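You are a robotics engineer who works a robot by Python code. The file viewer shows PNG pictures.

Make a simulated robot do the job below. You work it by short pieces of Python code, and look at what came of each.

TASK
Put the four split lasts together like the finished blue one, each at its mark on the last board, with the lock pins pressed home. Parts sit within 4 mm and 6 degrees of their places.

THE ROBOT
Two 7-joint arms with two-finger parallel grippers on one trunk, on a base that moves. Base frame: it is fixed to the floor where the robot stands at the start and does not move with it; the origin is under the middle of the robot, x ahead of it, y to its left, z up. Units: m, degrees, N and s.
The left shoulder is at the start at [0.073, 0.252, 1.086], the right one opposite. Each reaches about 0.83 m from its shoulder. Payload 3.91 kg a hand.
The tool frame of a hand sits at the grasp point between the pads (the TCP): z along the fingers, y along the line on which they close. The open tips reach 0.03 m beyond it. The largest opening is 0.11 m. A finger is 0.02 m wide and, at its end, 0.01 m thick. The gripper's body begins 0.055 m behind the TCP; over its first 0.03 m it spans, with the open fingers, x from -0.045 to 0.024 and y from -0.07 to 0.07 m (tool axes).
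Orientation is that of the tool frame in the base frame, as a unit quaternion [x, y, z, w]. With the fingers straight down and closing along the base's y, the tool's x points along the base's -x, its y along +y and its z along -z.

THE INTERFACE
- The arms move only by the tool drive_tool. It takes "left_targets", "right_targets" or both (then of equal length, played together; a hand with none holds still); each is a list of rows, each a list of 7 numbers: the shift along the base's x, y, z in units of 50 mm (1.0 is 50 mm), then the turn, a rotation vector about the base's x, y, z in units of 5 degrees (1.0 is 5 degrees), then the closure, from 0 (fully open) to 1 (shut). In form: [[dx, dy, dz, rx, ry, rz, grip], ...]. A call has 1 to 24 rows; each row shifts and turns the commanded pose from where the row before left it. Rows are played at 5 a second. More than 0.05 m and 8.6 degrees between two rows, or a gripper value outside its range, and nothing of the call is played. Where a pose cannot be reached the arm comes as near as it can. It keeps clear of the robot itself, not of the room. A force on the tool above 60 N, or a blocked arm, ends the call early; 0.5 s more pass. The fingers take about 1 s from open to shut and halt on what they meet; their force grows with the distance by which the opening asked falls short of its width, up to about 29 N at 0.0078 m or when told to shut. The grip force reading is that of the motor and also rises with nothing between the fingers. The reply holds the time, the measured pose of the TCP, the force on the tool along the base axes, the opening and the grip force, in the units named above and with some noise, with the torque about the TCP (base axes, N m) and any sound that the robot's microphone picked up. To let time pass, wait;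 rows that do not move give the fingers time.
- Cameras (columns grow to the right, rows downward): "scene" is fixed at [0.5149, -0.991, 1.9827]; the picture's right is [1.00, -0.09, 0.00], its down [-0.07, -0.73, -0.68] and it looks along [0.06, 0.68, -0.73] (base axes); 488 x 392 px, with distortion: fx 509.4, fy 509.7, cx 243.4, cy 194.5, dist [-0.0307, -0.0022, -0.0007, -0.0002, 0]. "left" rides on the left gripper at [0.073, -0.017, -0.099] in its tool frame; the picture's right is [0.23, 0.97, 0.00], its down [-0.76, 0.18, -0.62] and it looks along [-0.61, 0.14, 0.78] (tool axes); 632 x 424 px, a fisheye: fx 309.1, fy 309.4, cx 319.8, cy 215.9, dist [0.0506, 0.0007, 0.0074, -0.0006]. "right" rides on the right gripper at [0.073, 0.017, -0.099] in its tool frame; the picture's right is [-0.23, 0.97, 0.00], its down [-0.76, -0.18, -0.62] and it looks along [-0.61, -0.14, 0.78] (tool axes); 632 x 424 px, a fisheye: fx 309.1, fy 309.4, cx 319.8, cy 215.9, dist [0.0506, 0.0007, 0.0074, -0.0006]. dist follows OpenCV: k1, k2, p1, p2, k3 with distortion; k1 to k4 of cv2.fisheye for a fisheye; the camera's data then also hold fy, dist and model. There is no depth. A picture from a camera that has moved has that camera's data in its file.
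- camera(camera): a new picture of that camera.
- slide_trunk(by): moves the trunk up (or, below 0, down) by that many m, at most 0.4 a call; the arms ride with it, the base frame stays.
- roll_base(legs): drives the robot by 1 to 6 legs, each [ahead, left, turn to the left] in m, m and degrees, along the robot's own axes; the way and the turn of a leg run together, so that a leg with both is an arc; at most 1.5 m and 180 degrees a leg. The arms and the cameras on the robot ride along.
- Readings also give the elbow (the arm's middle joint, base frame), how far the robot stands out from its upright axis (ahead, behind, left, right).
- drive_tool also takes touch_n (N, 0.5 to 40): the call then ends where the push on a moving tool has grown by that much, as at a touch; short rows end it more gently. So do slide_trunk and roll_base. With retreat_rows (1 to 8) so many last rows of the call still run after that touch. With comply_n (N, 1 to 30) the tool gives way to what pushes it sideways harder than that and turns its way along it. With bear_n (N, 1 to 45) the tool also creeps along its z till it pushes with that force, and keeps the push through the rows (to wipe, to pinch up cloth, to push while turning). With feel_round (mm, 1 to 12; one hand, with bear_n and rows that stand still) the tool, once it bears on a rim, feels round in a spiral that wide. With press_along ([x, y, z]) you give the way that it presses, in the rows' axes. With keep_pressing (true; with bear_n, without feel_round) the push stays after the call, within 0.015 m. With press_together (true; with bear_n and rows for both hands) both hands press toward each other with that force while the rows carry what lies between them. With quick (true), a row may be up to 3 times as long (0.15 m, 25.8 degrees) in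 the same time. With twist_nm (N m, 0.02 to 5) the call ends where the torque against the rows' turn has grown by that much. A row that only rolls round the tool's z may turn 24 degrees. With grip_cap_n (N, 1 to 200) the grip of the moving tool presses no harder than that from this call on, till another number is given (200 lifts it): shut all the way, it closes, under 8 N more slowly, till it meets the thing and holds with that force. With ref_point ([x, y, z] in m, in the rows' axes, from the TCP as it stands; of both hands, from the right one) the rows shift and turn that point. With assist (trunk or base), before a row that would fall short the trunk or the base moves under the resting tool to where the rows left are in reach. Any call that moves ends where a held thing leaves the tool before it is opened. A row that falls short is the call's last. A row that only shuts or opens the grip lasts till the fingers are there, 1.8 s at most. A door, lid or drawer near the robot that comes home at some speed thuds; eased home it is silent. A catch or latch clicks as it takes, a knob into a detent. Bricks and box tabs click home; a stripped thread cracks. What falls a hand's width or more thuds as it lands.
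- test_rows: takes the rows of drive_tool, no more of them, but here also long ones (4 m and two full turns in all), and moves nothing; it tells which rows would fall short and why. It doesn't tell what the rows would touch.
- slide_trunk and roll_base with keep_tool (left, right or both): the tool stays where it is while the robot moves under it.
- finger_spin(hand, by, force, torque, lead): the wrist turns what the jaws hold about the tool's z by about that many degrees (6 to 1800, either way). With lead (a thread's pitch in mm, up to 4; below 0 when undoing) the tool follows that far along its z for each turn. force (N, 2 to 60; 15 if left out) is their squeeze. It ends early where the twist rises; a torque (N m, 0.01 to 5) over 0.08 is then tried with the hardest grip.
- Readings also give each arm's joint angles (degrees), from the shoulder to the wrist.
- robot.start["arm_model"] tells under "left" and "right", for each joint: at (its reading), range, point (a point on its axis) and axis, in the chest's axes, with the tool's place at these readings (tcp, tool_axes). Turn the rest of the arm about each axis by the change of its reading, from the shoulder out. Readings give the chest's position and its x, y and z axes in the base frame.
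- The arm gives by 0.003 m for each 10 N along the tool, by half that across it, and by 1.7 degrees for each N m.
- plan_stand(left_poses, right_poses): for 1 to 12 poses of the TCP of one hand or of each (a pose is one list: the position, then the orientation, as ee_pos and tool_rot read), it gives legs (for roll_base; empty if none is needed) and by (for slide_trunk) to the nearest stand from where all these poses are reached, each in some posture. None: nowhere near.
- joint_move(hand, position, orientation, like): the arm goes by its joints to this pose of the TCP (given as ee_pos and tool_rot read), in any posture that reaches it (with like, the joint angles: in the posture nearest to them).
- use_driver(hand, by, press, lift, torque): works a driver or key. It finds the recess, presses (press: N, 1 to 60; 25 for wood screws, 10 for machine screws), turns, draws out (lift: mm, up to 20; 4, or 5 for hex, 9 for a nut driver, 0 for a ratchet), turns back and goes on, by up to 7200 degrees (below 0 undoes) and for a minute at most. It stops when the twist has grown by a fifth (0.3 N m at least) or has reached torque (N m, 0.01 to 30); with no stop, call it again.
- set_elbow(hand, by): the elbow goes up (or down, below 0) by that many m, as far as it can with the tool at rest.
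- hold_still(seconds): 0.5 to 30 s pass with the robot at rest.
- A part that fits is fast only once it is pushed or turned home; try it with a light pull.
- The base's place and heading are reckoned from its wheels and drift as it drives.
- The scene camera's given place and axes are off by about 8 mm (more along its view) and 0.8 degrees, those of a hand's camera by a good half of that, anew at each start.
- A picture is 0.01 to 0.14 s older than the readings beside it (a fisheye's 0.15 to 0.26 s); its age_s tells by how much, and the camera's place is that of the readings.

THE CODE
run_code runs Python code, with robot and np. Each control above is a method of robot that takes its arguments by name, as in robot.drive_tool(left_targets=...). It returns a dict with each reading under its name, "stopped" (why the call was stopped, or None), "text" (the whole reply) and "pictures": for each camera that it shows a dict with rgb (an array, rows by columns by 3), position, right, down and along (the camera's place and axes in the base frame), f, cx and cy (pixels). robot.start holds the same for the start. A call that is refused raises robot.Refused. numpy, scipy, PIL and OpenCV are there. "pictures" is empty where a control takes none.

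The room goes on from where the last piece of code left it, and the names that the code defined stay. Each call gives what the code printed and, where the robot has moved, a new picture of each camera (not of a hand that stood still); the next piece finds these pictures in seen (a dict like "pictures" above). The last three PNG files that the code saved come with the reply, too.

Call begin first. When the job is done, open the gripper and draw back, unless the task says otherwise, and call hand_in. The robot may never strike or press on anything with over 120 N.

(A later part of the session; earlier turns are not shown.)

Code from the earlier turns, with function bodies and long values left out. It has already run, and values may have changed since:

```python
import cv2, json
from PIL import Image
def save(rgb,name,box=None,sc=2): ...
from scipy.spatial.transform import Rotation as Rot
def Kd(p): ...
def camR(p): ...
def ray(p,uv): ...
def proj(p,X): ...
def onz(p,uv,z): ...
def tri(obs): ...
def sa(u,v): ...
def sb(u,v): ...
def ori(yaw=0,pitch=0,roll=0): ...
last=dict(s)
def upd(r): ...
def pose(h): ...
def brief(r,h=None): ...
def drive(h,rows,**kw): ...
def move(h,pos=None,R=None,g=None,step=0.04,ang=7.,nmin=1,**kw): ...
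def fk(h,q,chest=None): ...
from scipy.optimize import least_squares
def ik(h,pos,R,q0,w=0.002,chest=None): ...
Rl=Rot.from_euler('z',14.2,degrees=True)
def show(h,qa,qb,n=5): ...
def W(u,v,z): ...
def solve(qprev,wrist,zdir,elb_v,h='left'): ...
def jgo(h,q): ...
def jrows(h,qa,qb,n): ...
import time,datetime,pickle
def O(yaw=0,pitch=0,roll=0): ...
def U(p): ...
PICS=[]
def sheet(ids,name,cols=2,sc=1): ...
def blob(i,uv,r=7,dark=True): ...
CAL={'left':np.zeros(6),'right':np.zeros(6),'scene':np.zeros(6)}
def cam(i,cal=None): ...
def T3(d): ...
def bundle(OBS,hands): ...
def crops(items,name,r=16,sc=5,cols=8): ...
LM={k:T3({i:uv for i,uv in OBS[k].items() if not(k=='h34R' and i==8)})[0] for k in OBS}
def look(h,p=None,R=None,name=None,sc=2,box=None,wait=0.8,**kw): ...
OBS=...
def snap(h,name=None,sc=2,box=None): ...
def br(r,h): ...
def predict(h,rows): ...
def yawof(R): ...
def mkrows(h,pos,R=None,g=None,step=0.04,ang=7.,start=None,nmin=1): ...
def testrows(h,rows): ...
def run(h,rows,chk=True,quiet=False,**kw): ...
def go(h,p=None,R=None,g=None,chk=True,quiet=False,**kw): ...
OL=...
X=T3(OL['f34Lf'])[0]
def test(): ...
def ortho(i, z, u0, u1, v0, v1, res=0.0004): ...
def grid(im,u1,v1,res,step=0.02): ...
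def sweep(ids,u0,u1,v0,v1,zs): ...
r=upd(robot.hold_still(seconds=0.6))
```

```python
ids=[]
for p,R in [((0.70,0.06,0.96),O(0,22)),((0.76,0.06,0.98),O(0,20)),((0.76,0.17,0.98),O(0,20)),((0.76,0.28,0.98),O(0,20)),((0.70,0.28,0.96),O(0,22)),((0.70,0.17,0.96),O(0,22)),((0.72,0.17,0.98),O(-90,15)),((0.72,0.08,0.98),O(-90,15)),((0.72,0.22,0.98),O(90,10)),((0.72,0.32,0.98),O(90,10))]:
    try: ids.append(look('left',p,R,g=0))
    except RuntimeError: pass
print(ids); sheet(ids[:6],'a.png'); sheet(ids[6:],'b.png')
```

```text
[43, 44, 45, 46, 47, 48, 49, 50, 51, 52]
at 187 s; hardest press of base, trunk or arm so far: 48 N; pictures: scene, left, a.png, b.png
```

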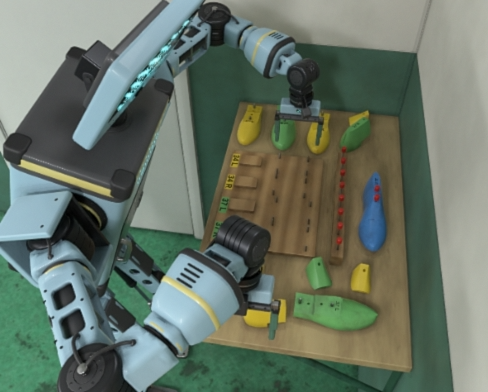

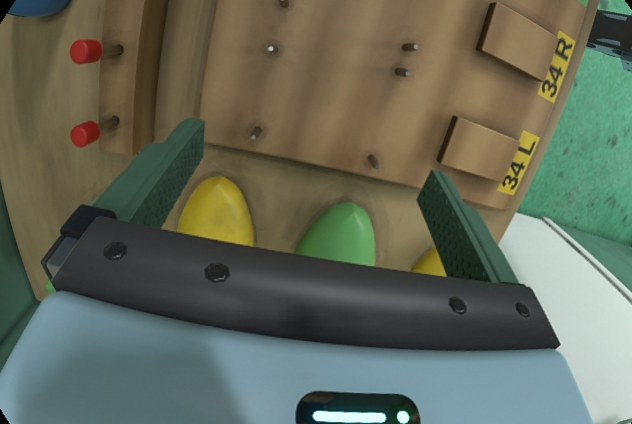

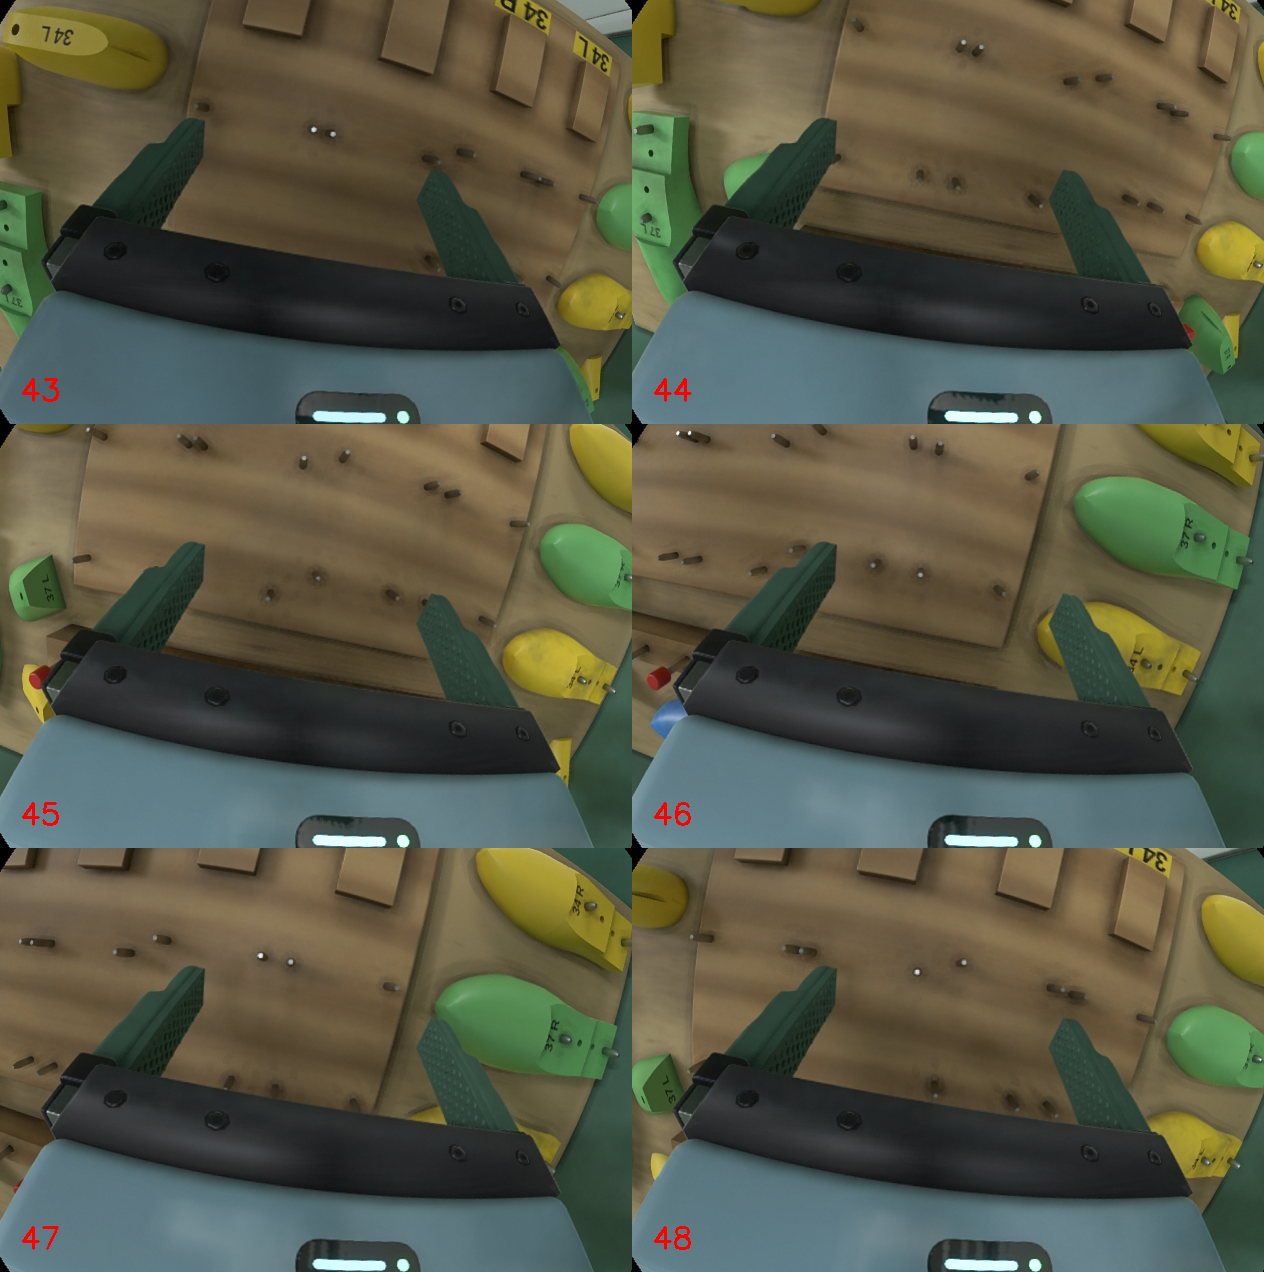

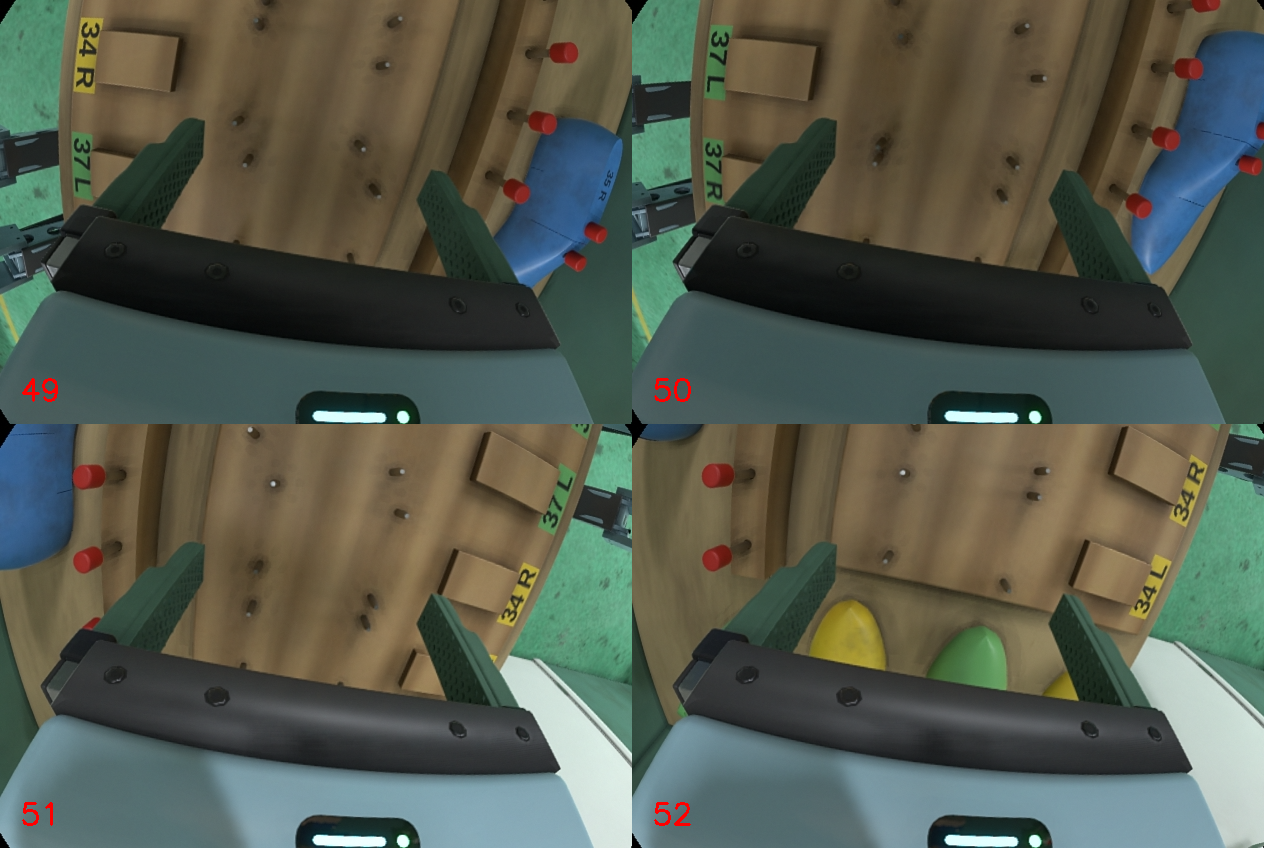

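```python
def h2(uv,sc=2,off=(0,0)): return (off[0]+(uv[0]+.5)/sc-.5,off[1]+(uv[1]+.5)/sc-.5)
Xp,e=T3({42:h2((393,87)),43:(314,130),44:(329,46)}); print(Xp,e)
tips={'a0':(105,63),'a1':(393,87),'a2':(451,95),'a3':(803,180),'a4':(931,165),'a5':(1133,260),'a6':(1171,284),'b0':(164,402),'b1':(355,443),'b2':(447,462),'b4':(792,467),'b5':(957,497),'b6':(1028,512)}
PG={k:onz(cam(42),h2(v),Xp[2])[0] for k,v in tips.items()}
PG['a7']=onz(cam(47),(396,141),Xp[2])[0]; PG['b7']=onz(cam(46),(370,169),Xp[2])[0]; PG['b3']=onz(cam(51),(252,6),Xp[2])[0]
MASK={}
for h,poly in {'left':[[(0,424),(0,370),(48,295),(38,265),(70,205),(95,205),(145,138),(170,135),(185,114),(209,117),(209,165),(170,228),(420,252),(413,200),(428,166),(448,168),(470,205),(490,210),(523,282),(536,285),(565,345),(600,424)]],
               'right':[[(60,424),(76,380),(100,305),(120,305),(158,226),(172,220),(187,186),(207,183),(222,215),(187,308),(482,268),(432,175),(432,138),(455,133),(480,162),(497,163),(530,243),(560,242),(583,272),(592,340),(632,424)]]}.items():
    m=np.ones((424,632),np.uint8); cv2.fillPoly(m,[np.array(p,np.int32) for p in poly],0); MASK[h]=m
def vis(i,uv,m=6):
    u,v=uv
    return m<u<632-m and m<v<424-m and MASK[PICS[i]['hand']][int(v)-3:int(v)+4,int(u)-3:int(u)+4].all()
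def tipfind(i,uv,r=4):
    b=PICS[i]['rgb'].astype(float); g=b[...,2]-0.25*b[...,0]; g=cv2.GaussianBlur(g,(0,0),1.0)-cv2.GaussianBlur(g,(0,0),3.0)
    x0,y0=int(round(uv[0])),int(round(uv[1])); pt=g[y0-r:y0+r+1,x0-r:x0+r+1]
    y,x=np.unravel_index(pt.argmax(),pt.shape); mx=pt.max()
    if mx<2.5 or min(x,y)==0 or max(x,y)==2*r: return None
    x+=x0-r;y+=y0-r
    dx=.5*(g[y,x-1]-g[y,x+1])/(g[y,x-1]-2*g[y,x]+g[y,x+1]); dy=.5*(g[y-1,x]-g[y+1,x])/(g[y-1,x]-2*g[y,x]+g[y+1,x])
    return (x+dx,y+dy)
OP={}
for it in range(2):
  for k in PG:
    d={}
    for i in range(24,53):
        c=cam(i); uv=proj(c,PG[k])[0]; dv=PG[k]-c['position']
        if np.linalg.norm(dv)<0.29 and vis(i,uv) and (i!=42 or True):
            t=tipfind(i,uv)
            if t: d[i]=t
    X,e=T3(d); d={i:uv for (i,uv),ee in zip(d.items(),e) if np.hypot(*ee)<3.5}; OP[k]=d; PG[k]=T3(d)[0]
for k in sorted(PG): print(k,PG[k],len(OP[k]),np.abs(T3(OP[k])[1]).max())
```

```text
[0.6778 0.0616 0.8842] [[2.0, 2.0], [-2.5, 0.0], [1.3, -1.4]]
Traceback (most recent call last):
  File "code45", line 31, in <module>
    X,e=T3(d); d={i:uv for (i,uv),ee in zip(d.items(),e) if np.hypot(*ee)<3.5}; OP[k]=d; PG[k]=T3(d)[0]
        ~~^^^
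  File "code27", line 31, in T3
    def T3(d): return tri([(cam(i),np.array(uv)) for i,uv in d.items()])
                      ~~~^^^^^^^^^^^^^^^^^^^^^^^^^^^^^^^^^^^^^^^^^^^^^^^
  File "code2", line 29, in tri
    X=np.linalg.solve(A,b)
numpy.linalg.LinAlgError: Singular matrix
at 187 s; hardest press of base, trunk or arm so far: 48 N; pictures: none, as the robot has not moved
```

```python
from scipy.sparse import lil_matrix
DP={}   # per-picture correction (uvz frame: shift, rotvec about camera)
def cam(i,cal=None,dp=None,raw=False):
    p=dict(PICS[i]); c=(CAL if cal is None else cal)[p['hand']]
    if 'R' not in PICS[i]: PICS[i]['R']=camR(p)
    R=PICS[i]['R']; pos=p['position']+R@c[:3]; R2=R@Rot.from_rotvec(c[3:6]).as_matrix()
    M=Rl.as_matrix(); pos=M@pos; R2=M@R2
    d=(DP if dp is None else dp).get(i)
    if d is not None and not raw: pos=pos+d[:3]; R2=Rot.from_rotvec(d[3:]).as_matrix()@R2
    p['position']=pos; p['right'],p['down'],p['along']=R2.T; return p
def bundle2(OB,h,zc={},sp=0.0007,sr=0.0025,fitcal=True):
    keys=[k for k in OB if len(OB[k])>=2]; X0=np.array([T3(OB[k])[0] for k in keys])
    ids=sorted({i for k in keys for i in OB[k]}); n=len(ids)
    per={i:([j for j,k in enumerate(keys) if i in OB[k]],np.array([OB[k][i] for k in keys if i in OB[k]])) for i in ids}
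    c0=CAL[h].copy()
    def f(x):
        cal=dict(CAL); cal[h]=x[:6] if fitcal else c0; dp={i:x[6+6*a:12+6*a] for a,i in enumerate(ids)}
        X=x[6+6*n:].reshape(-1,3); res=[]
        for i in ids: res.append((proj(cam(i,cal,dp),X[per[i][0]])-per[i][1]).ravel()/0.4)
        res.append(x[:3]/0.005); res.append(x[3:6]/0.009)
        res.append((x[6:6+6*n].reshape(-1,6)/np.array([sp]*3+[sr]*3)).ravel())
        res.append(np.array([(X[keys.index(k),2]-z)/0.0004 for k,z in zc.items()]))
        return np.concatenate(res)
    x0=np.r_[CAL[h],np.concatenate([DP.get(i,np.zeros(6)) for i in ids]),X0.ravel()]
    o=least_squares(f,x0,loss='soft_l1',f_scale=2.0,x_scale=0.001,max_nfev=25)
    if fitcal: CAL[h]=o.x[:6]
    for a,i in enumerate(ids): DP[i]=o.x[6+6*a:12+6*a]
    m=sum(2*len(per[i][0]) for i in ids)
    print(h,CAL[h][:3]*1000,np.degrees(CAL[h][3:]),'median px',np.median(np.abs(o.fun[:m]))*.4,'pose sd',np.array([DP[i] for i in ids]).std(0)*1000)
def detect(PG,ids,r=5,dmax=0.29):
    OP={}
    for k in PG:
        d={}
        for i in ids:
            c=cam(i); uv=proj(c,PG[k])[0]; dv=PG[k]-c['position']
            if np.linalg.norm(dv)<dmax and vis(i,uv,r+3):
                t=tipfind(i,uv,r)
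                if t: d[i]=t
        while len(d)>2:
            X,e=T3(d); e=np.hypot(*np.array(e).T)
            if e.max()<r*0.6: break
            d.pop(list(d)[int(e.argmax())])
        OP[k]=d
    return OP
PG={k:onz(cam(42),h2(v),0.8842)[0] for k,v in tips.items()}
PG['a7']=onz(cam(47),(396,141),0.8842)[0]; PG['b7']=onz(cam(46),(370,169),0.8842)[0]; PG['b3']=onz(cam(51),(252,6),0.8842)[0]
OP=detect(PG,range(24,53),6)
print({k:len(v) for k,v in OP.items()})
OC={'tfl':{32:(358,232),40:(593,95),30:(549,256),35:(3,125)},'tnl':{38:(552,33),41:(13,99),34:(580,130),25:(608,119)}}
t0=time.time(); bundle2({**OL,**OP,**OC},'left',{'tfl':.85,'tnl':.85}); print(time.time()-t0)
for k in sorted(OP):
    if len(OP[k])>1: PG[k]=T3(OP[k])[0]; print(k,PG[k],len(OP[k]),np.abs(T3(OP[k])[1]).max())
```

```text
{'a0': 5, 'a1': 9, 'a2': 9, 'a3': 12, 'a4': 11, 'a5': 8, 'a6': 7, 'b0': 3, 'b1': 4, 'b2': 4, 'b4': 8, 'b5': 7, 'b6': 2, 'a7': 8, 'b7': 10, 'b3': 8}
left [-0.4356  5.973  -0.9743] [-0.1225  0.61   -0.2275] median px 0.07383972261894911 pose sd [0.3398 0.3792 0.2815 1.3299 1.0396 0.8411]
18.506739139556885
a0 [ 0.676  -0.0141  0.8875] 5 0.2
a1 [0.677  0.0615 0.8873] 9 0.2
a2 [0.6772 0.0738 0.8874] 9 0.4
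a3 [0.6781 0.1494 0.8875] 12 0.4
a4 [0.6661 0.1768 0.8865] 11 0.4
a5 [0.667  0.2462 0.8868] 8 0.4
a6 [0.6672 0.2651 0.887 ] 7 0.3
a7 [0.6681 0.3343 0.887 ] 8 0.2
b0 [ 0.7756 -0.0135  0.8878] 3 0.1
b1 [0.7764 0.0522 0.8869] 4 0.2
b2 [0.7767 0.0804 0.8873] 4 0.1
b3 [0.7775 0.1461 0.8877] 8 0.2
b4 [0.7564 0.1774 0.8867] 8 0.3
b5 [0.7572 0.238  0.8867] 7 0.2
b6 [0.7577 0.2711 0.8868] 2 0.1
b7 [0.7582 0.3316 0.8866] 10 0.4
at 187 s; hardest press of base, trunk or arm so far: 48 N; pictures: none, as the robot has not moved
```

```python
print('blk',sweep([47,48,51,52,49,25],0.545,0.62,0.19,0.235,np.arange(.862,.885,.001)),sweep([47,48,52,25],0.545,0.62,0.27,0.33,np.arange(.862,.885,.001)),sweep([24,43,50,51],0.545,0.63,0.085,0.135,np.arange(.862,.885,.001)))
a=ortho(24,0.872,0.50,0.70,-0.04,0.17,0.00035); b=ortho(25,0.872,0.50,0.70,0.15,0.36,0.00035)
Image.fromarray(np.hstack([grid(b,0.70,0.36,0.00035),grid(a,0.70,0.17,0.00035)])).save('a.png')
save(PICS[52]['rgb'],'b.png',(380,0,632,220),4)
```

```text
blk (np.float64(0.873), np.float32(0.55)) (np.float64(0.874), np.float32(0.55)) (np.float64(0.875), np.float32(0.59))
at 187 s; hardest press of base, trunk or arm so far: 48 N; pictures: a.png, b.png
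```

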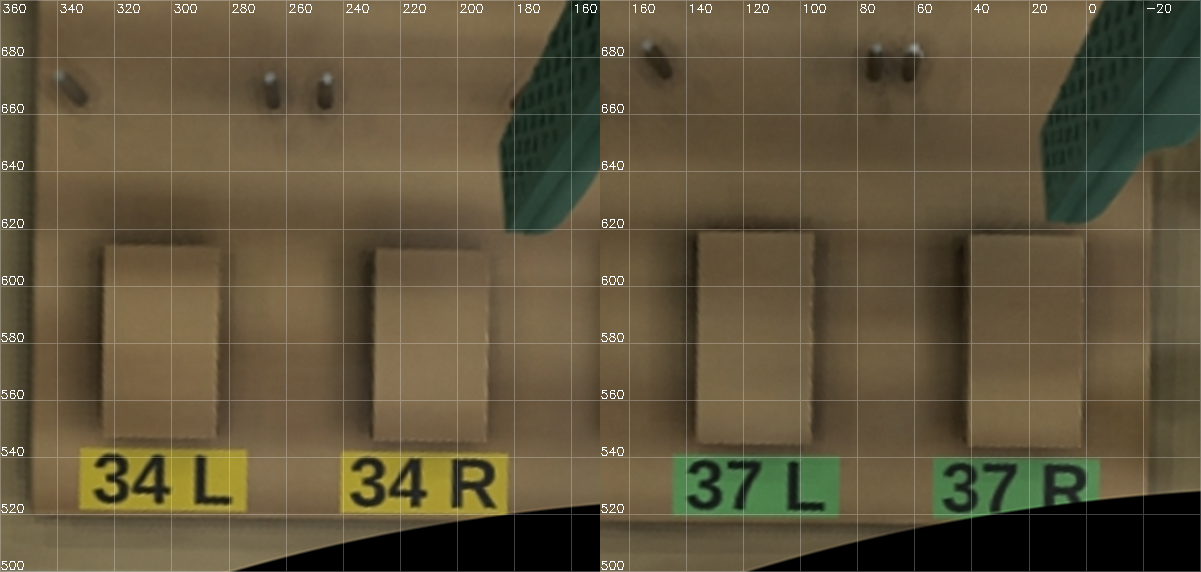

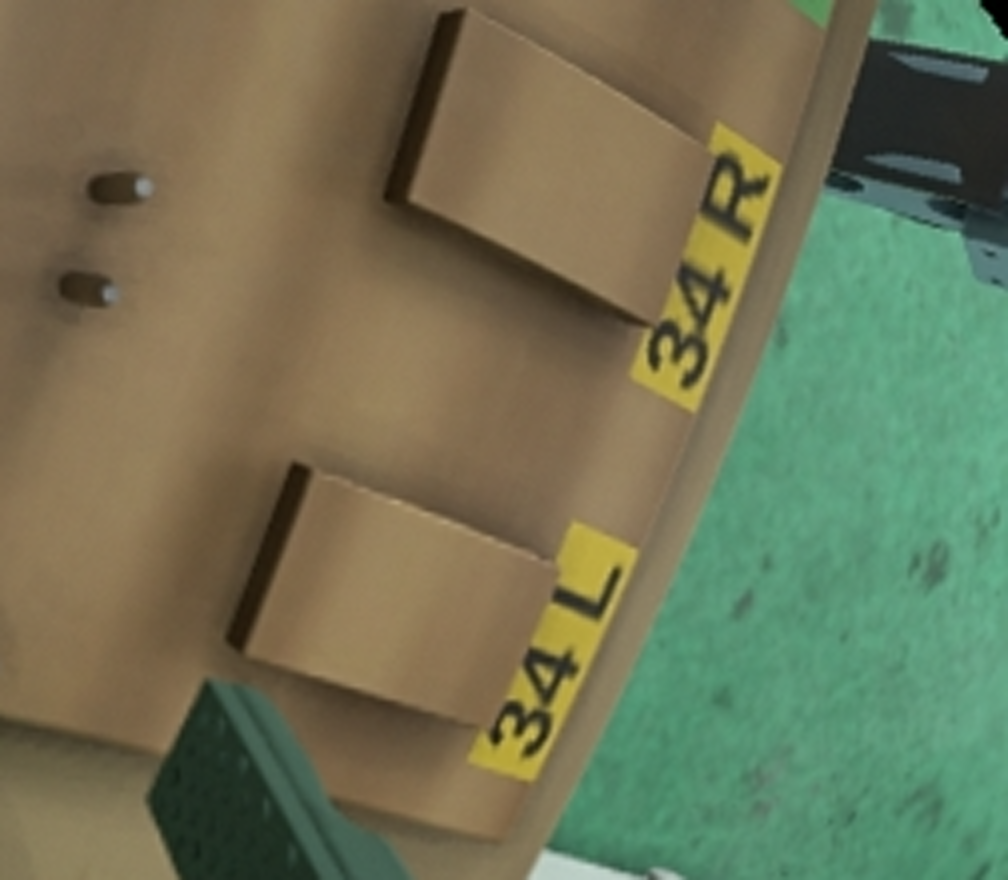

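```python
def wood(i):
    rgb=PICS[i]['rgb'].astype(np.float32)+1; r,g,b=rgb[...,0],rgb[...,1],rgb[...,2]
    yel=(g-b)/g; grn=(g-r)/g
    return yel,grn
i=33; y,g=wood(i)
for uv in [(260,75),(330,140),(400,140),(300,30),(200,130),(260,190),(520,60),(300,47),(300,41),(300,36),(360,230)]: print(uv,PICS[i]['rgb'][uv[1],uv[0]],y[uv[1],uv[0]].round(2),g[uv[1],uv[0]].round(2))
i=21; y,g=wood(i)
for uv in [(400,260),(300,230),(200,60),(200,30),(350,60),(380,220),(230,80)]: print(uv,PICS[i]['rgb'][uv[1],uv[0]],y[uv[1],uv[0]].round(2),g[uv[1],uv[0]].round(2))
save(PICS[33]['rgb'],'a.png',(180,20,440,180),5)
save(PICS[37]['rgb'],'b.png',(150,0,420,230),4)
```

```text
(260, 75) [185 168  65] 0.61 -0.1
(330, 140) [136 125  58] 0.53 -0.09
(400, 140) [81 83 58] 0.3 0.02
(300, 30) [125 114  84] 0.26 -0.1
(200, 130) [29 46 33] 0.28 0.36
(260, 190) [ 67 106  56] 0.47 0.36
(520, 60) [59 88 74] 0.16 0.33
(300, 47) [111 101  43] 0.57 -0.1
(300, 41) [107  98  75] 0.23 -0.09
(300, 36) [114 104  78] 0.25 -0.1
(360, 230) [177 163  69] 0.57 -0.09
(400, 260) [203 188 112] 0.4 -0.08
(300, 230) [ 91 138  84] 0.39 0.34
(200, 60) [124 106  24] 0.77 -0.17
(200, 30) [121 102  24] 0.76 -0.18
(350, 60) [127 110  80] 0.27 -0.15
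(380, 220) [124 107  77] 0.28 -0.16
(230, 80) [116  98  23] 0.76 -0.18
at 187 s; hardest press of base, trunk or arm so far: 48 N; pictures: a.png, b.png
```

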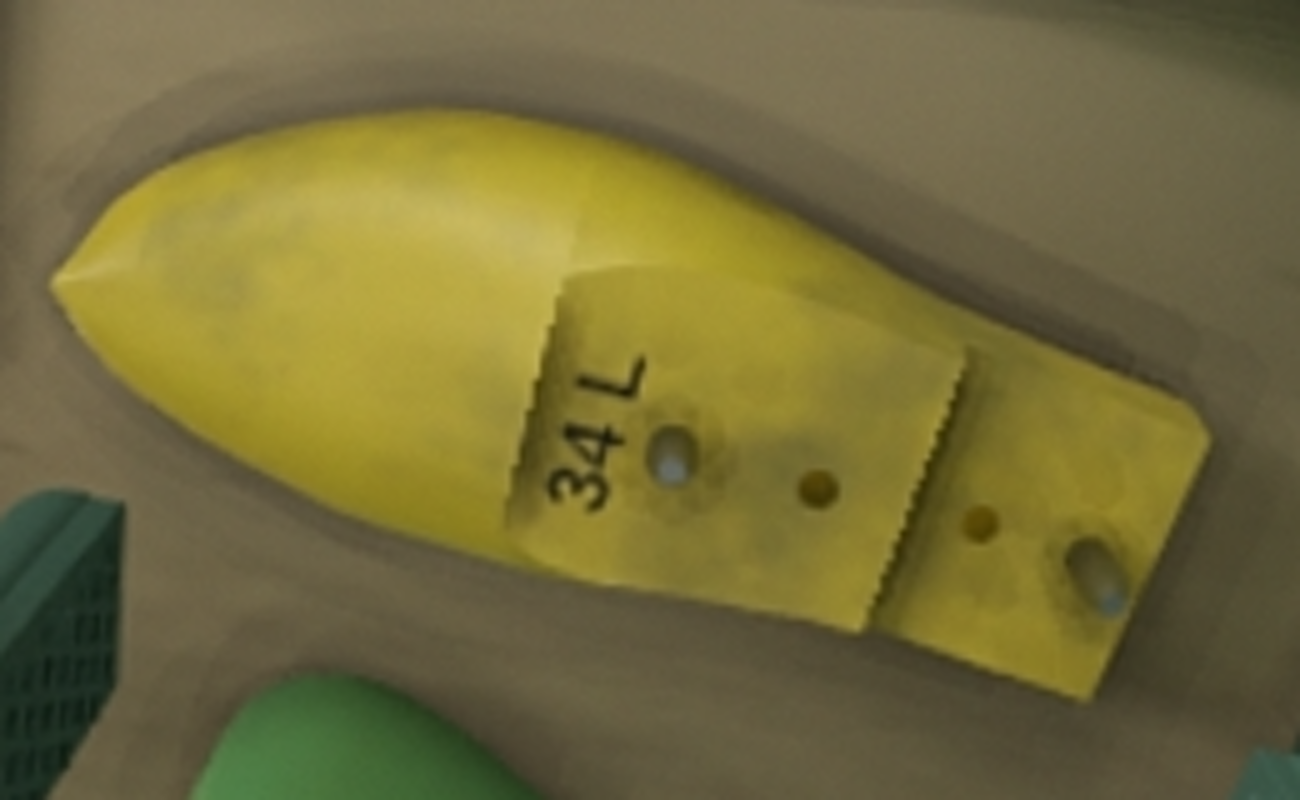

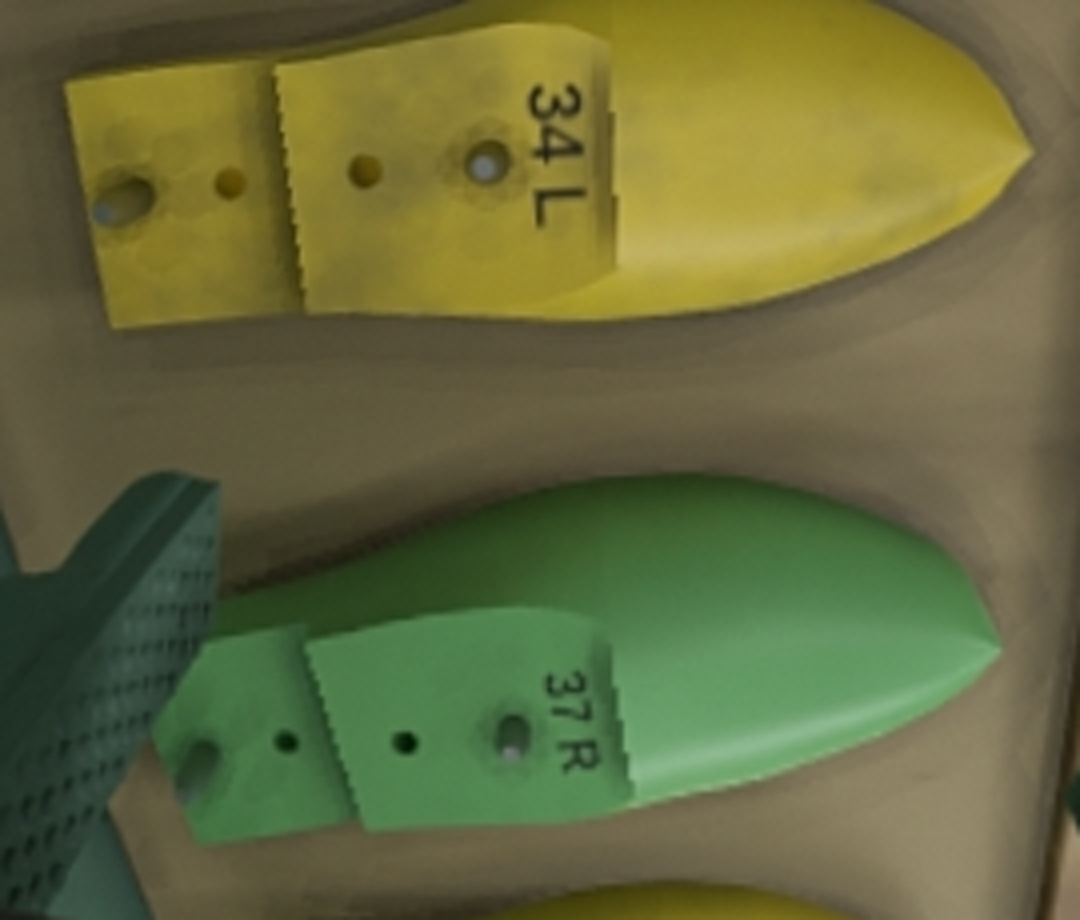

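```python
def a33(u,v): return h2((u,v),5,(180,20))
def b37(u,v): return h2((u,v),4,(150,0))
DW={'d34Lf':T3({33:a33(673,470),37:b37(484,167),40:(352,118)})[0],'d34Lr':T3({33:a33(1112,603),37:b37(106,213),40:(388,37)})[0],
    'd37Rf':T3({37:b37(512,747),35:(375,152),38:(358,91),40:(204,62)})[0],'d37Rr':T3({35:(336,226),38:(433,141),41:(93,58)})[0],
    'd34Rf':T3({40:(81,42),47:(592,59),34:(551,26)})[0],'d34Rr':T3({34:(563,108),38:(502,35),41:(42,130)})[0]}
OD=detect(DW,list(range(24,53)),4,0.26)
for k in OD: 
    if len(OD[k])>1: DW[k]=T3(OD[k])[0]
    print(k,DW[k],len(OD[k]),np.abs(T3(OD[k])[1]).max() if len(OD[k])>1 else None)
for k in OL: LM[k]=T3(OL[k])[0]; print(k,LM[k],np.abs(T3(OL[k])[1]).max())
from scipy import ndimage as ndi
def bgmask(i):
    y,g=wood(i); y=cv2.GaussianBlur(y,(0,0),.6); g=cv2.GaussianBlur(g,(0,0),.6)
    obj=(y>0.42)|(g>0.13)
    obj=ndi.binary_fill_holes(obj)
    return (~obj)&(MASK[PICS[i]['hand']]>0)
def carve(ids,org,yaw,xr,yr,zr,res=0.001,votes=1):
    xs,ys,zs=[np.arange(a,b,res) for a,b in (xr,yr,zr)]
    G=np.stack(np.meshgrid(xs,ys,zs,indexing='ij'),-1).reshape(-1,3); c_,s_=np.cos(np.radians(yaw)),np.sin(np.radians(yaw))
    X=np.c_[org[0]+c_*G[:,0]-s_*G[:,1],org[1]+s_*G[:,0]+c_*G[:,1],G[:,2]]
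    cnt=np.zeros(len(X),int)
    for i in ids:
        al=np.where(cnt<votes)[0]; uv=np.round(proj(cam(i),X[al])).astype(int); ok=(uv[:,0]>2)&(uv[:,0]<629)&(uv[:,1]>1)&(uv[:,1]<422)
        m=bgmask(i); cnt[al[ok]]+=m[uv[ok,1],uv[ok,0]]
    return (cnt<votes).reshape(len(xs),len(ys),len(zs)),xs,ys,zs
import matplotlib
```

```text
d34Lf [0.787  0.4783 0.8953] 8 0.4
d34Lr [0.7902 0.5486 0.8962] 5 1.7
d37Rf [0.6661 0.4895 0.8988] 5 0.2
d37Rr [0.6634 0.5655 0.8967] 1 None
d34Rf [0.5536 0.4859 0.8936] 0 None
d34Rr [0.5578 0.5558 0.8957] 0 None
f34Lf [0.788  0.5014 0.8864] 0.2
f34Lr [0.7892 0.5291 0.8799] 0.4
f37Rf [0.665  0.515  0.8896] 0.2
f37Rr [0.6632 0.5458 0.8821] 0.1
f34Rf [0.5534 0.5094 0.8868] 0.1
f34Rr [0.5543 0.5374 0.8798] 0.3
h37R [0.9235 0.4858 0.9261] 0.2
cD [0.9288 0.5682 0.885 ] 0.3
Traceback (most recent call last):
  File "code49", line 27, in <module>
    import matplotlib
ModuleNotFoundError: No module named 'matplotlib'
at 187 s; hardest press of base, trunk or arm so far: 48 N; pictures: none, as the robot has not moved
```

```python
def frame(f,r): d=f-r; return r[:2],np.degrees(np.arctan2(d[1],d[0]))
def showhull(Hh,xs,ys,zs,name,sc=5):
    top=np.where(Hh.any(2),(Hh*zs).max(2),zs[0]); t=((top-zs[0])/(zs[-1]-zs[0])*255).astype(np.uint8)
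    a=cv2.applyColorMap(t.T[::-1],cv2.COLORMAP_TURBO); side=Hh.sum(1).T[::-1]; b=cv2.applyColorMap((side/side.max()*255).astype(np.uint8),cv2.COLORMAP_BONE)
    Image.fromarray(cv2.resize(np.vstack([a,b]),None,fx=sc,fy=sc,interpolation=cv2.INTER_NEAREST)[...,::-1]).save(name)
def main_comp(Hh):
    lab,n=ndi.label(ndi.binary_opening(Hh,iterations=2)); k=np.bincount(lab.ravel())[1:].argmax()+1
    return Hh&ndi.binary_dilation(lab==k,iterations=3)
HULL={}
for nm,f,r,ids in [('34L',DW['d34Lf'],LM['f34Lr'],[26,29,32,33,34,35,36,37,38,39,40,41,46,52]),('37R',DW['d37Rf'],LM['f37Rr'],[26,34,35,36,37,38,39,40,41,46,47,52])]:
    org,yaw=frame(f,r); print(nm,org,yaw)
    Hh,xs,ys,zs=carve(ids,org,yaw,(-0.045,0.175),(-0.05,0.05),(0.8505,0.905)); Hh=main_comp(Hh); HULL[nm]=(Hh,xs,ys,zs)
    showhull(Hh,xs,ys,zs,'a.png' if nm=='34L' else 'b.png')
    for ix in range(0,len(xs),10):
        sl=Hh[ix]
        if sl.any():
            yy=ys[sl.any(1)]; zz=zs[sl.any(0)]; print(f'{xs[ix]*1000:.0f}: y {yy.min()*1000:.0f}..{yy.max()*1000:.0f} z {zz.min():.3f}..{zz.max():.3f}',[ (int(ys[sl[:,k]].min()*1000),int(ys[sl[:,k]].max()*1000)) if sl[:,k].any() else None for k in (2,8,14,20,26,32)])
```

```text
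34L [0.7892 0.5291] -92.51829256154211
-35: y -22..27 z 0.851..0.871 [(-20, 27), (-21, 26), (-20, 26), (20, 20), None, None]
-25: y -27..27 z 0.851..0.887 [(-22, 27), (-25, 26), (-25, 26), (-26, 26), (-25, 27), (-24, 24)]
-15: y -28..26 z 0.851..0.895 [(-23, 26), (-25, 25), (-25, 26), (-26, 26), (-26, 26), (-25, 24)]
-5: y -27..26 z 0.851..0.902 [(-24, 25), (-25, 25), (-25, 25), (-26, 25), (-26, 26), (-25, 23)]
5: y -28..25 z 0.851..0.905 [(-25, 24), (-26, 25), (-27, 24), (-26, 25), (-26, 24), (-25, 22)]
15: y -29..25 z 0.851..0.905 [(-26, 24), (-28, 24), (-28, 25), (-28, 24), (-26, 25), (-26, 23)]
25: y -31..26 z 0.851..0.905 [(-28, 25), (-30, 26), (-30, 25), (-29, 25), (-28, 25), (-27, 24)]
35: y -33..28 z 0.851..0.905 [(-31, 28), (-32, 27), (-32, 27), (-32, 26), (-30, 26), (-28, 24)]
45: y -35..30 z 0.851..0.905 [(-33, 30), (-34, 29), (-34, 29), (-32, 27), (-31, 26), (-29, 23)]
55: y -37..33 z 0.851..0.905 [(-35, 33), (-36, 33), (-35, 32), (-33, 31), (-32, 28), (-31, 27)]
65: y -38..36 z 0.851..0.905 [(-37, 36), (-37, 36), (-36, 34), (-34, 32), (-33, 30), (-31, 27)]
75: y -38..36 z 0.851..0.905 [(-37, 36), (-37, 35), (-36, 34), (-34, 32), (-32, 29), (-30, 26)]
85: y -38..35 z 0.851..0.905 [(-36, 35), (-37, 35), (-35, 34), (-33, 31), (-31, 29), (-29, 24)]
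95: y -37..35 z 0.851..0.905 [(-35, 35), (-35, 35), (-34, 33), (-32, 31), (-29, 27), (-27, 23)]
105: y -34..33 z 0.851..0.905 [(-33, 33), (-33, 32), (-31, 31), (-28, 28), (-27, 25), (-24, 20)]
115: y -31..30 z 0.851..0.905 [(-29, 30), (-30, 29), (-28, 28), (-26, 26), (-23, 22), (-21, 17)]
125: y -27..27 z 0.851..0.905 [(-25, 27), (-26, 26), (-24, 25), (-22, 22), (-19, 19), (-17, 14)]
135: y -22..22 z 0.851..0.897 [(-19, 22), (-21, 22), (-20, 21), (-17, 17), (-15, 13), (-12, 8)]
145: y -15..15 z 0.851..0.885 [(-10, 13), (-14, 15), (-14, 14), (-11, 12), (-7, 7), (-3, 1)]
37R [0.6632 0.5458] -87.10343608025585
-45: y -19..-4 z 0.851..0.853 [(-9, -9), None, None, None, None, None]
-35: y -28..29 z 0.851..0.881 [(-27, 26), (-27, 27), (-26, 28), (-26, 28), (-26, 26), None]
-25: y -28..30 z 0.851..0.897 [(-27, 27), (-26, 29), (-26, 29), (-26, 30), (-25, 30), (-25, 29)]
-15: y -28..31 z 0.851..0.905 [(-26, 27), (-26, 29), (-26, 29), (-25, 30), (-25, 30), (-24, 30)]
-5: y -27..31 z 0.851..0.905 [(-26, 29), (-26, 29), (-25, 29), (-25, 30), (-25, 30), (-24, 30)]
5: y -27..31 z 0.851..0.905 [(-25, 29), (-25, 30), (-25, 30), (-25, 30), (-24, 30), (-23, 30)]
15: y -26..31 z 0.851..0.905 [(-25, 31), (-25, 31), (-25, 31), (-25, 31), (-24, 31), (-23, 31)]
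25: y -27..33 z 0.851..0.905 [(-26, 32), (-25, 32), (-26, 32), (-25, 32), (-24, 32), (-23, 32)]
35: y -28..35 z 0.851..0.905 [(-27, 34), (-27, 35), (-27, 35), (-27, 34), (-26, 33), (-25, 32)]
45: y -31..37 z 0.851..0.905 [(-30, 36), (-29, 37), (-29, 36), (-29, 36), (-28, 34), (-26, 33)]
55: y -33..39 z 0.851..0.905 [(-32, 38), (-32, 38), (-32, 38), (-31, 37), (-30, 35), (-27, 34)]
65: y -37..40 z 0.851..0.905 [(-36, 40), (-35, 40), (-35, 39), (-33, 37), (-31, 36), (-29, 35)]
75: y -39..41 z 0.851..0.905 [(-38, 41), (-37, 41), (-36, 39), (-35, 38), (-32, 37), (-29, 35)]
85: y -39..41 z 0.851..0.905 [(-38, 40), (-37, 41), (-36, 39), (-35, 38), (-31, 36), (-27, 35)]
95: y -40..40 z 0.851..0.905 [(-38, 40), (-37, 40), (-36, 38), (-34, 36), (-30, 35), (-26, 34)]
105: y -38..39 z 0.851..0.905 [(-37, 39), (-36, 39), (-36, 37), (-33, 36), (-29, 35), (-25, 32)]
115: y -36..37 z 0.851..0.905 [(-35, 37), (-35, 37), (-34, 35), (-31, 34), (-27, 32), (-23, 30)]
125: y -33..34 z 0.851..0.905 [(-32, 33), (-32, 33), (-31, 32), (-28, 30), (-24, 29), (-19, 27)]
135: y -30..30 z 0.851..0.905 [(-29, 29), (-28, 30), (-27, 29), (-25, 27), (-21, 25), (-15, 23)]
145: y -25..25 z 0.851..0.904 [(-24, 24), (-24, 25), (-23, 24), (-21, 22), (-17, 20), (-11, 18)]
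155: y -20..19 z 0.851..0.894 [(-16, 17), (-19, 19), (-19, 19), (-16, 17), (-12, 15), (-6, 11)]
165: y -10..8 z 0.854..0.883 [None, (-7, 7), (-8, 8), (-7, 7), (-3, 5), (3, 3)]
at 187 s; hardest press of base, trunk or arm so far: 48 N; pictures: a.png, b.png
```

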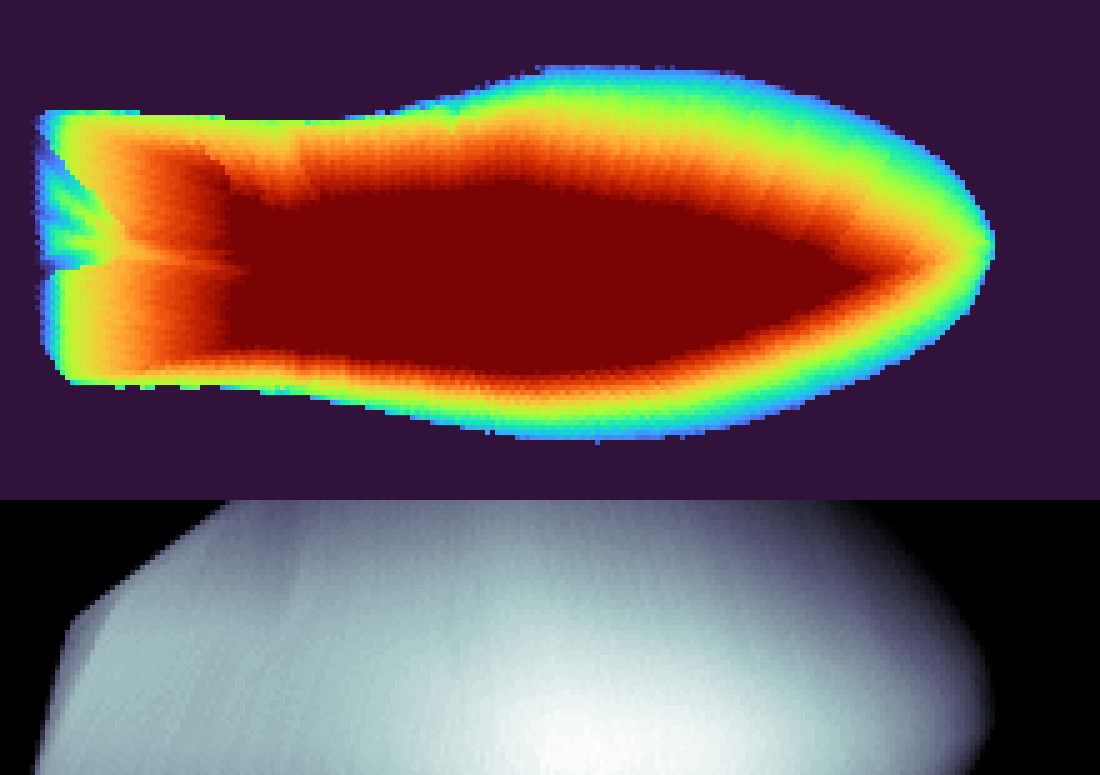

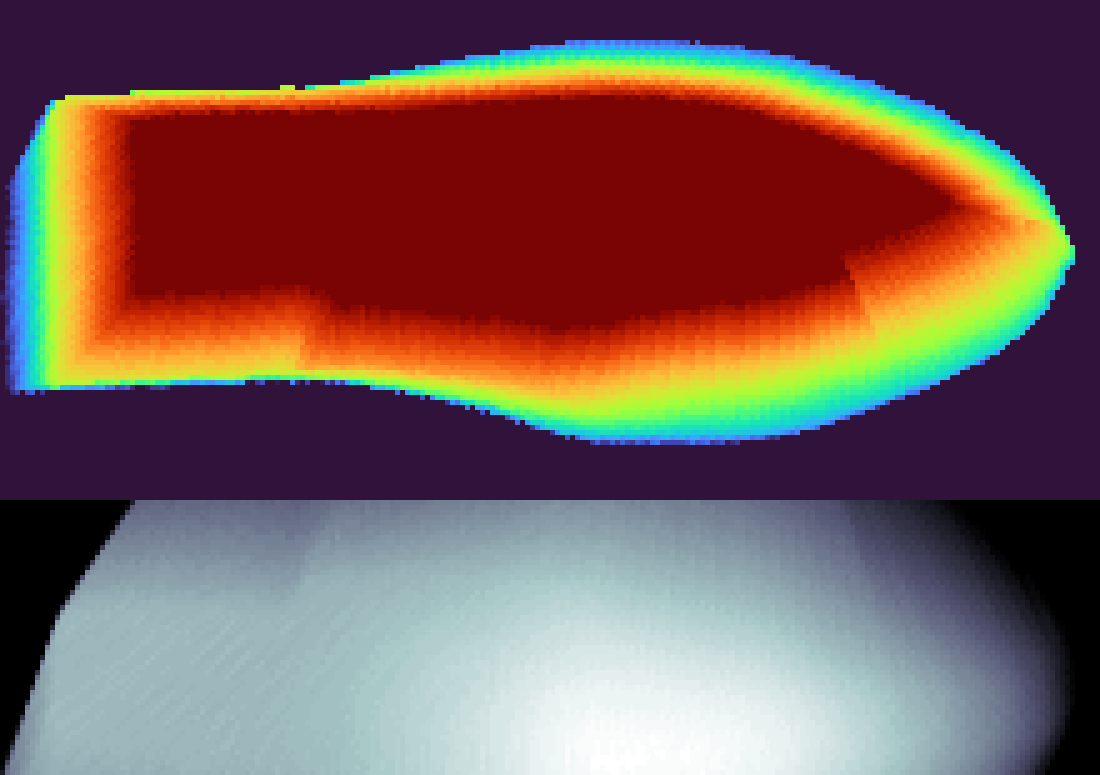

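```python
save(PICS[36]['rgb'],'a.png',(140,0,400,130),5)
save(PICS[40]['rgb'],'b.png',(280,0,440,220),5)
save(PICS[39]['rgb'],'c.png',(255,115,465,240),5)
```

```text
at 187 s; hardest press of base, trunk or arm so far: 48 N; pictures: a.png, b.png, c.png
```

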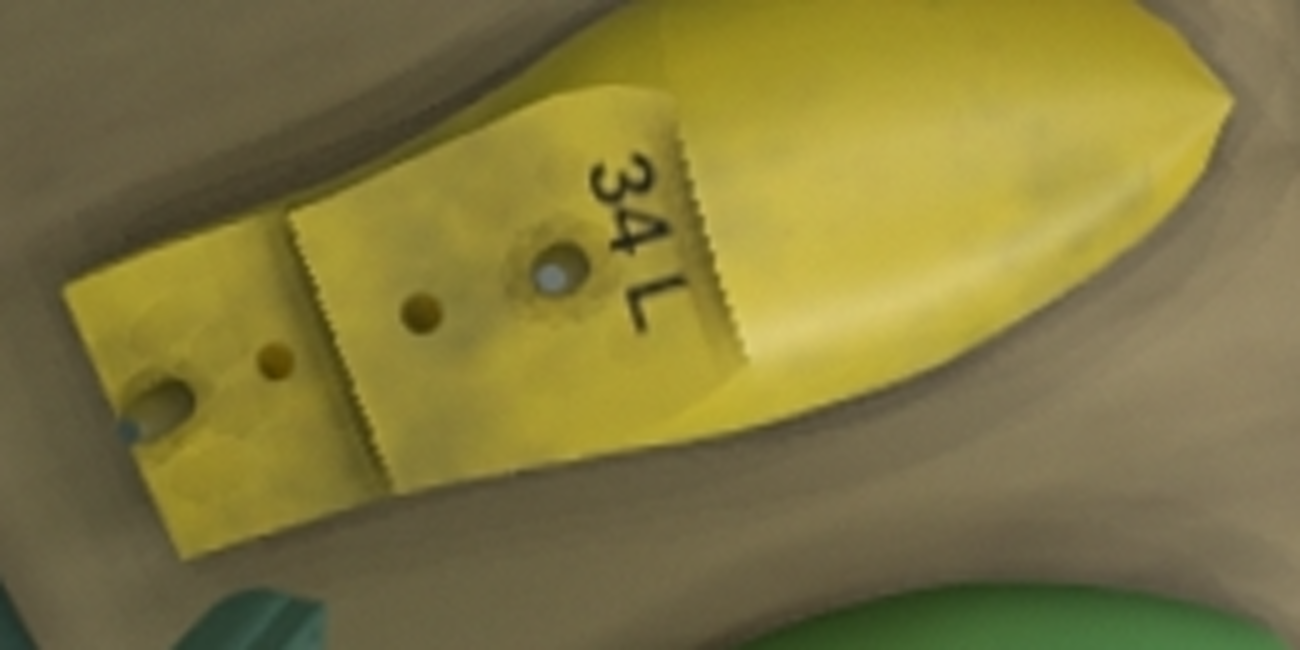

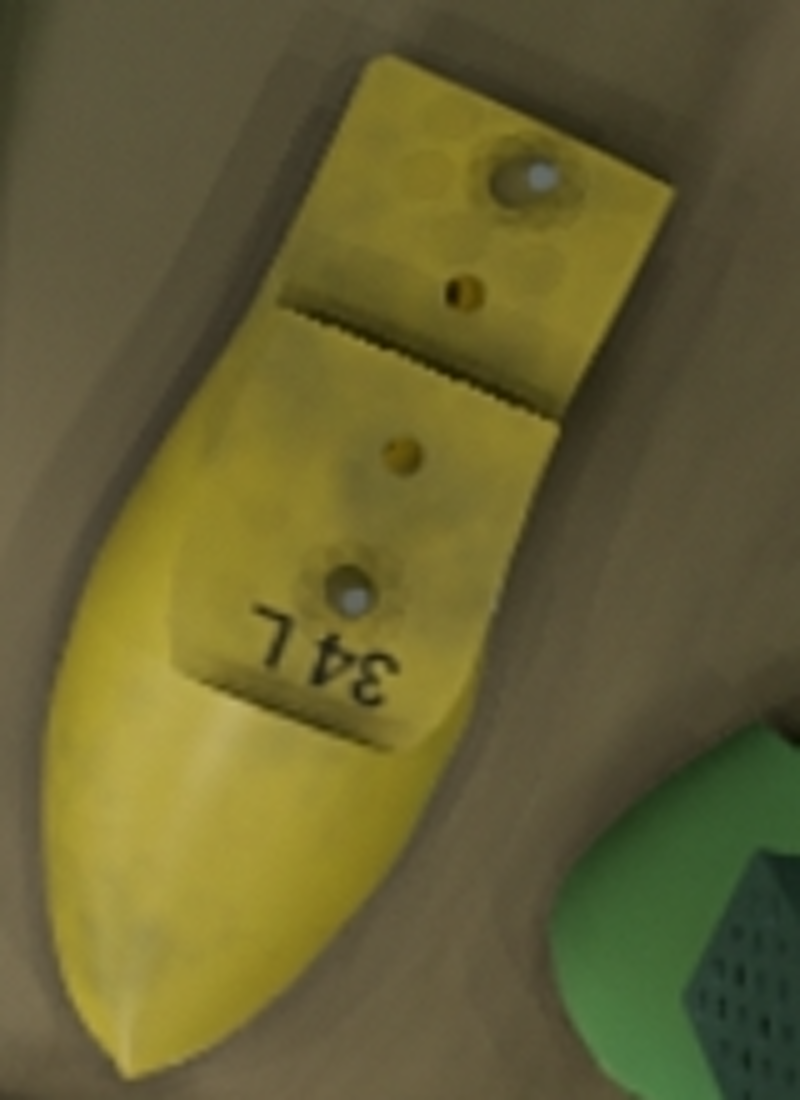

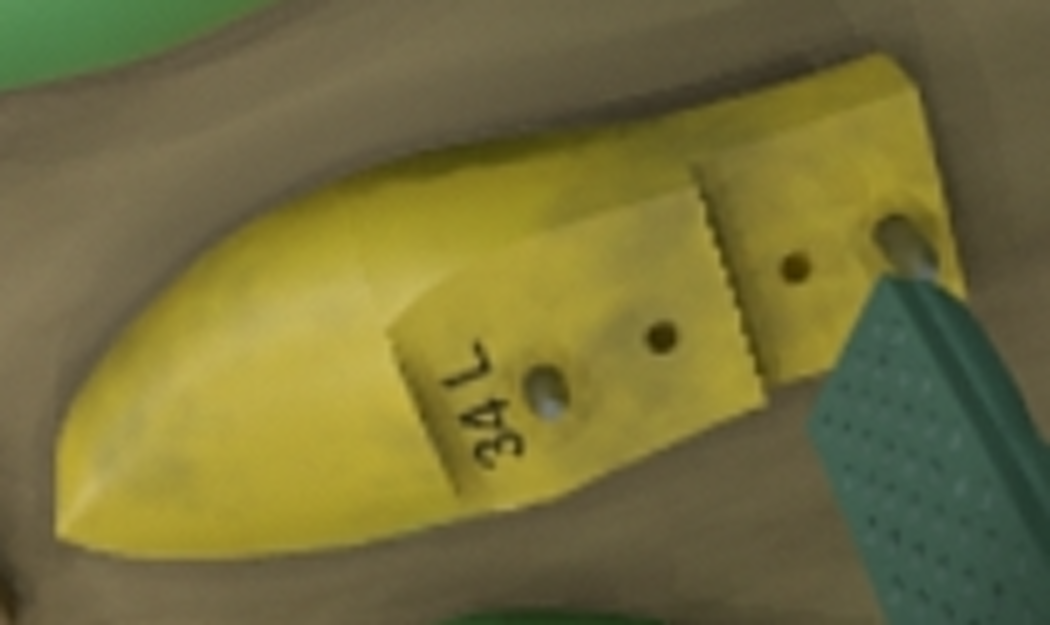

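```python
a36=lambda u,v:h2((u,v),5,(140,0)); a40=lambda u,v:h2((u,v),5,(280,0)); a39=lambda u,v:h2((u,v),5,(255,115))
org,yaw=frame(DW['d34Lf'],LM['f34Lr'])
def loc(X,org,yaw):
    c_,s_=np.cos(np.radians(yaw)),np.sin(np.radians(yaw)); d=np.array(X)[:2]-org
    return np.round(np.array([c_*d[0]+s_*d[1],-s_*d[0]+c_*d[1],X[2]])*1000,1)
for n,d in {'rear L':{33:a33(1089,702),37:b37(64,80),36:a36(62,290),40:a40(676,189)},'rear R':{33:a33(1212,441),37:b37(112,329),36:a36(183,561),40:a40(390,54),39:a39(918,92)},
 'step L':{33:a33(863,633),37:b37(275,66),36:a36(290,210),40:a40(560,428),39:a39(768,406)},'step R':{33:a33(968,352),37:b37(305,313),36:a36(392,494),39:a39(697,183)},'toe':{33:a33(50,286),37:b37(1035,151),36:a36(1236,99),40:a40(127,1081),39:a39(55,539)},
 'wall R':{33:a33(565,280),37:b37(617,268),36:a36(749,360),40:a40(175,664),39:a39(388,331)},
 'rdowel':{33:a33(1110,602),37:b37(106,213),36:a36(129,430),40:a40(542,176)},'fdowel':{33:a33(673,470),37:b37(484,167),36:a36(551,276),40:a40(353,600),39:a39(550,408)}}.items():
    X,e=T3(d); print(n,loc(X,org,yaw),np.abs(e).max())
OCr={'tnr':{15:(250,270),16:(281,238),19:(170,58)}}
bundle2({**OBS,**OCr},'right',{'tnr':.85})
for k in OBS: LM[k]=T3(OBS[k])[0]; print(k,LM[k],np.abs(T3(OBS[k])[1]).max())
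save(PICS[18]['rgb'],'a.png',(60,0,330,270),4)
save(PICS[14]['rgb'],'b.png',(200,0,490,290),4)
save(PICS[19]['rgb'],'c.png',(180,10,460,310),4)
```

```text
rear L [-30.6  24.9 879.2] 0.6
rear R [-30.4 -25.5 880.5] 0.4
step L [ 13.4  21.6 886.1] 0.7
step R [ 12.5 -26.2 884.7] 1.5
toe [153.1  -0.3 875.4] 0.7
wall R [ 72.8 -21.4 886. ] 0.6
rdowel [-19.7   0.3 896.2] 0.7
fdowel [ 50.9  -0.  895.1] 0.6
right [ 0.7082 -4.5164  2.7461] [-0.1533  0.1305  0.0531] median px 0.05661935772768345 pose sd [0.4928 0.2637 0.2423 1.3348 1.213  1.0615]
h34L [ 0.6376 -0.14    0.9181] 0.2
h34R [ 0.7227 -0.2171  0.9183] 0.2
h37L [ 0.5429 -0.1565  0.9248] 0.1
cA [ 0.5441 -0.2242  0.8869] 0.4
cB [ 0.8096 -0.0707  0.8865] 0.3
cC [ 0.926  -0.0713  0.883 ] 0.2
f37Lr [ 0.7908 -0.1868  0.8812] 0.2
f37Lf [ 0.8215 -0.1874  0.8881] 0.1
at 187 s; hardest press of base, trunk or arm so far: 48 N; pictures: a.png, b.png, c.png
```

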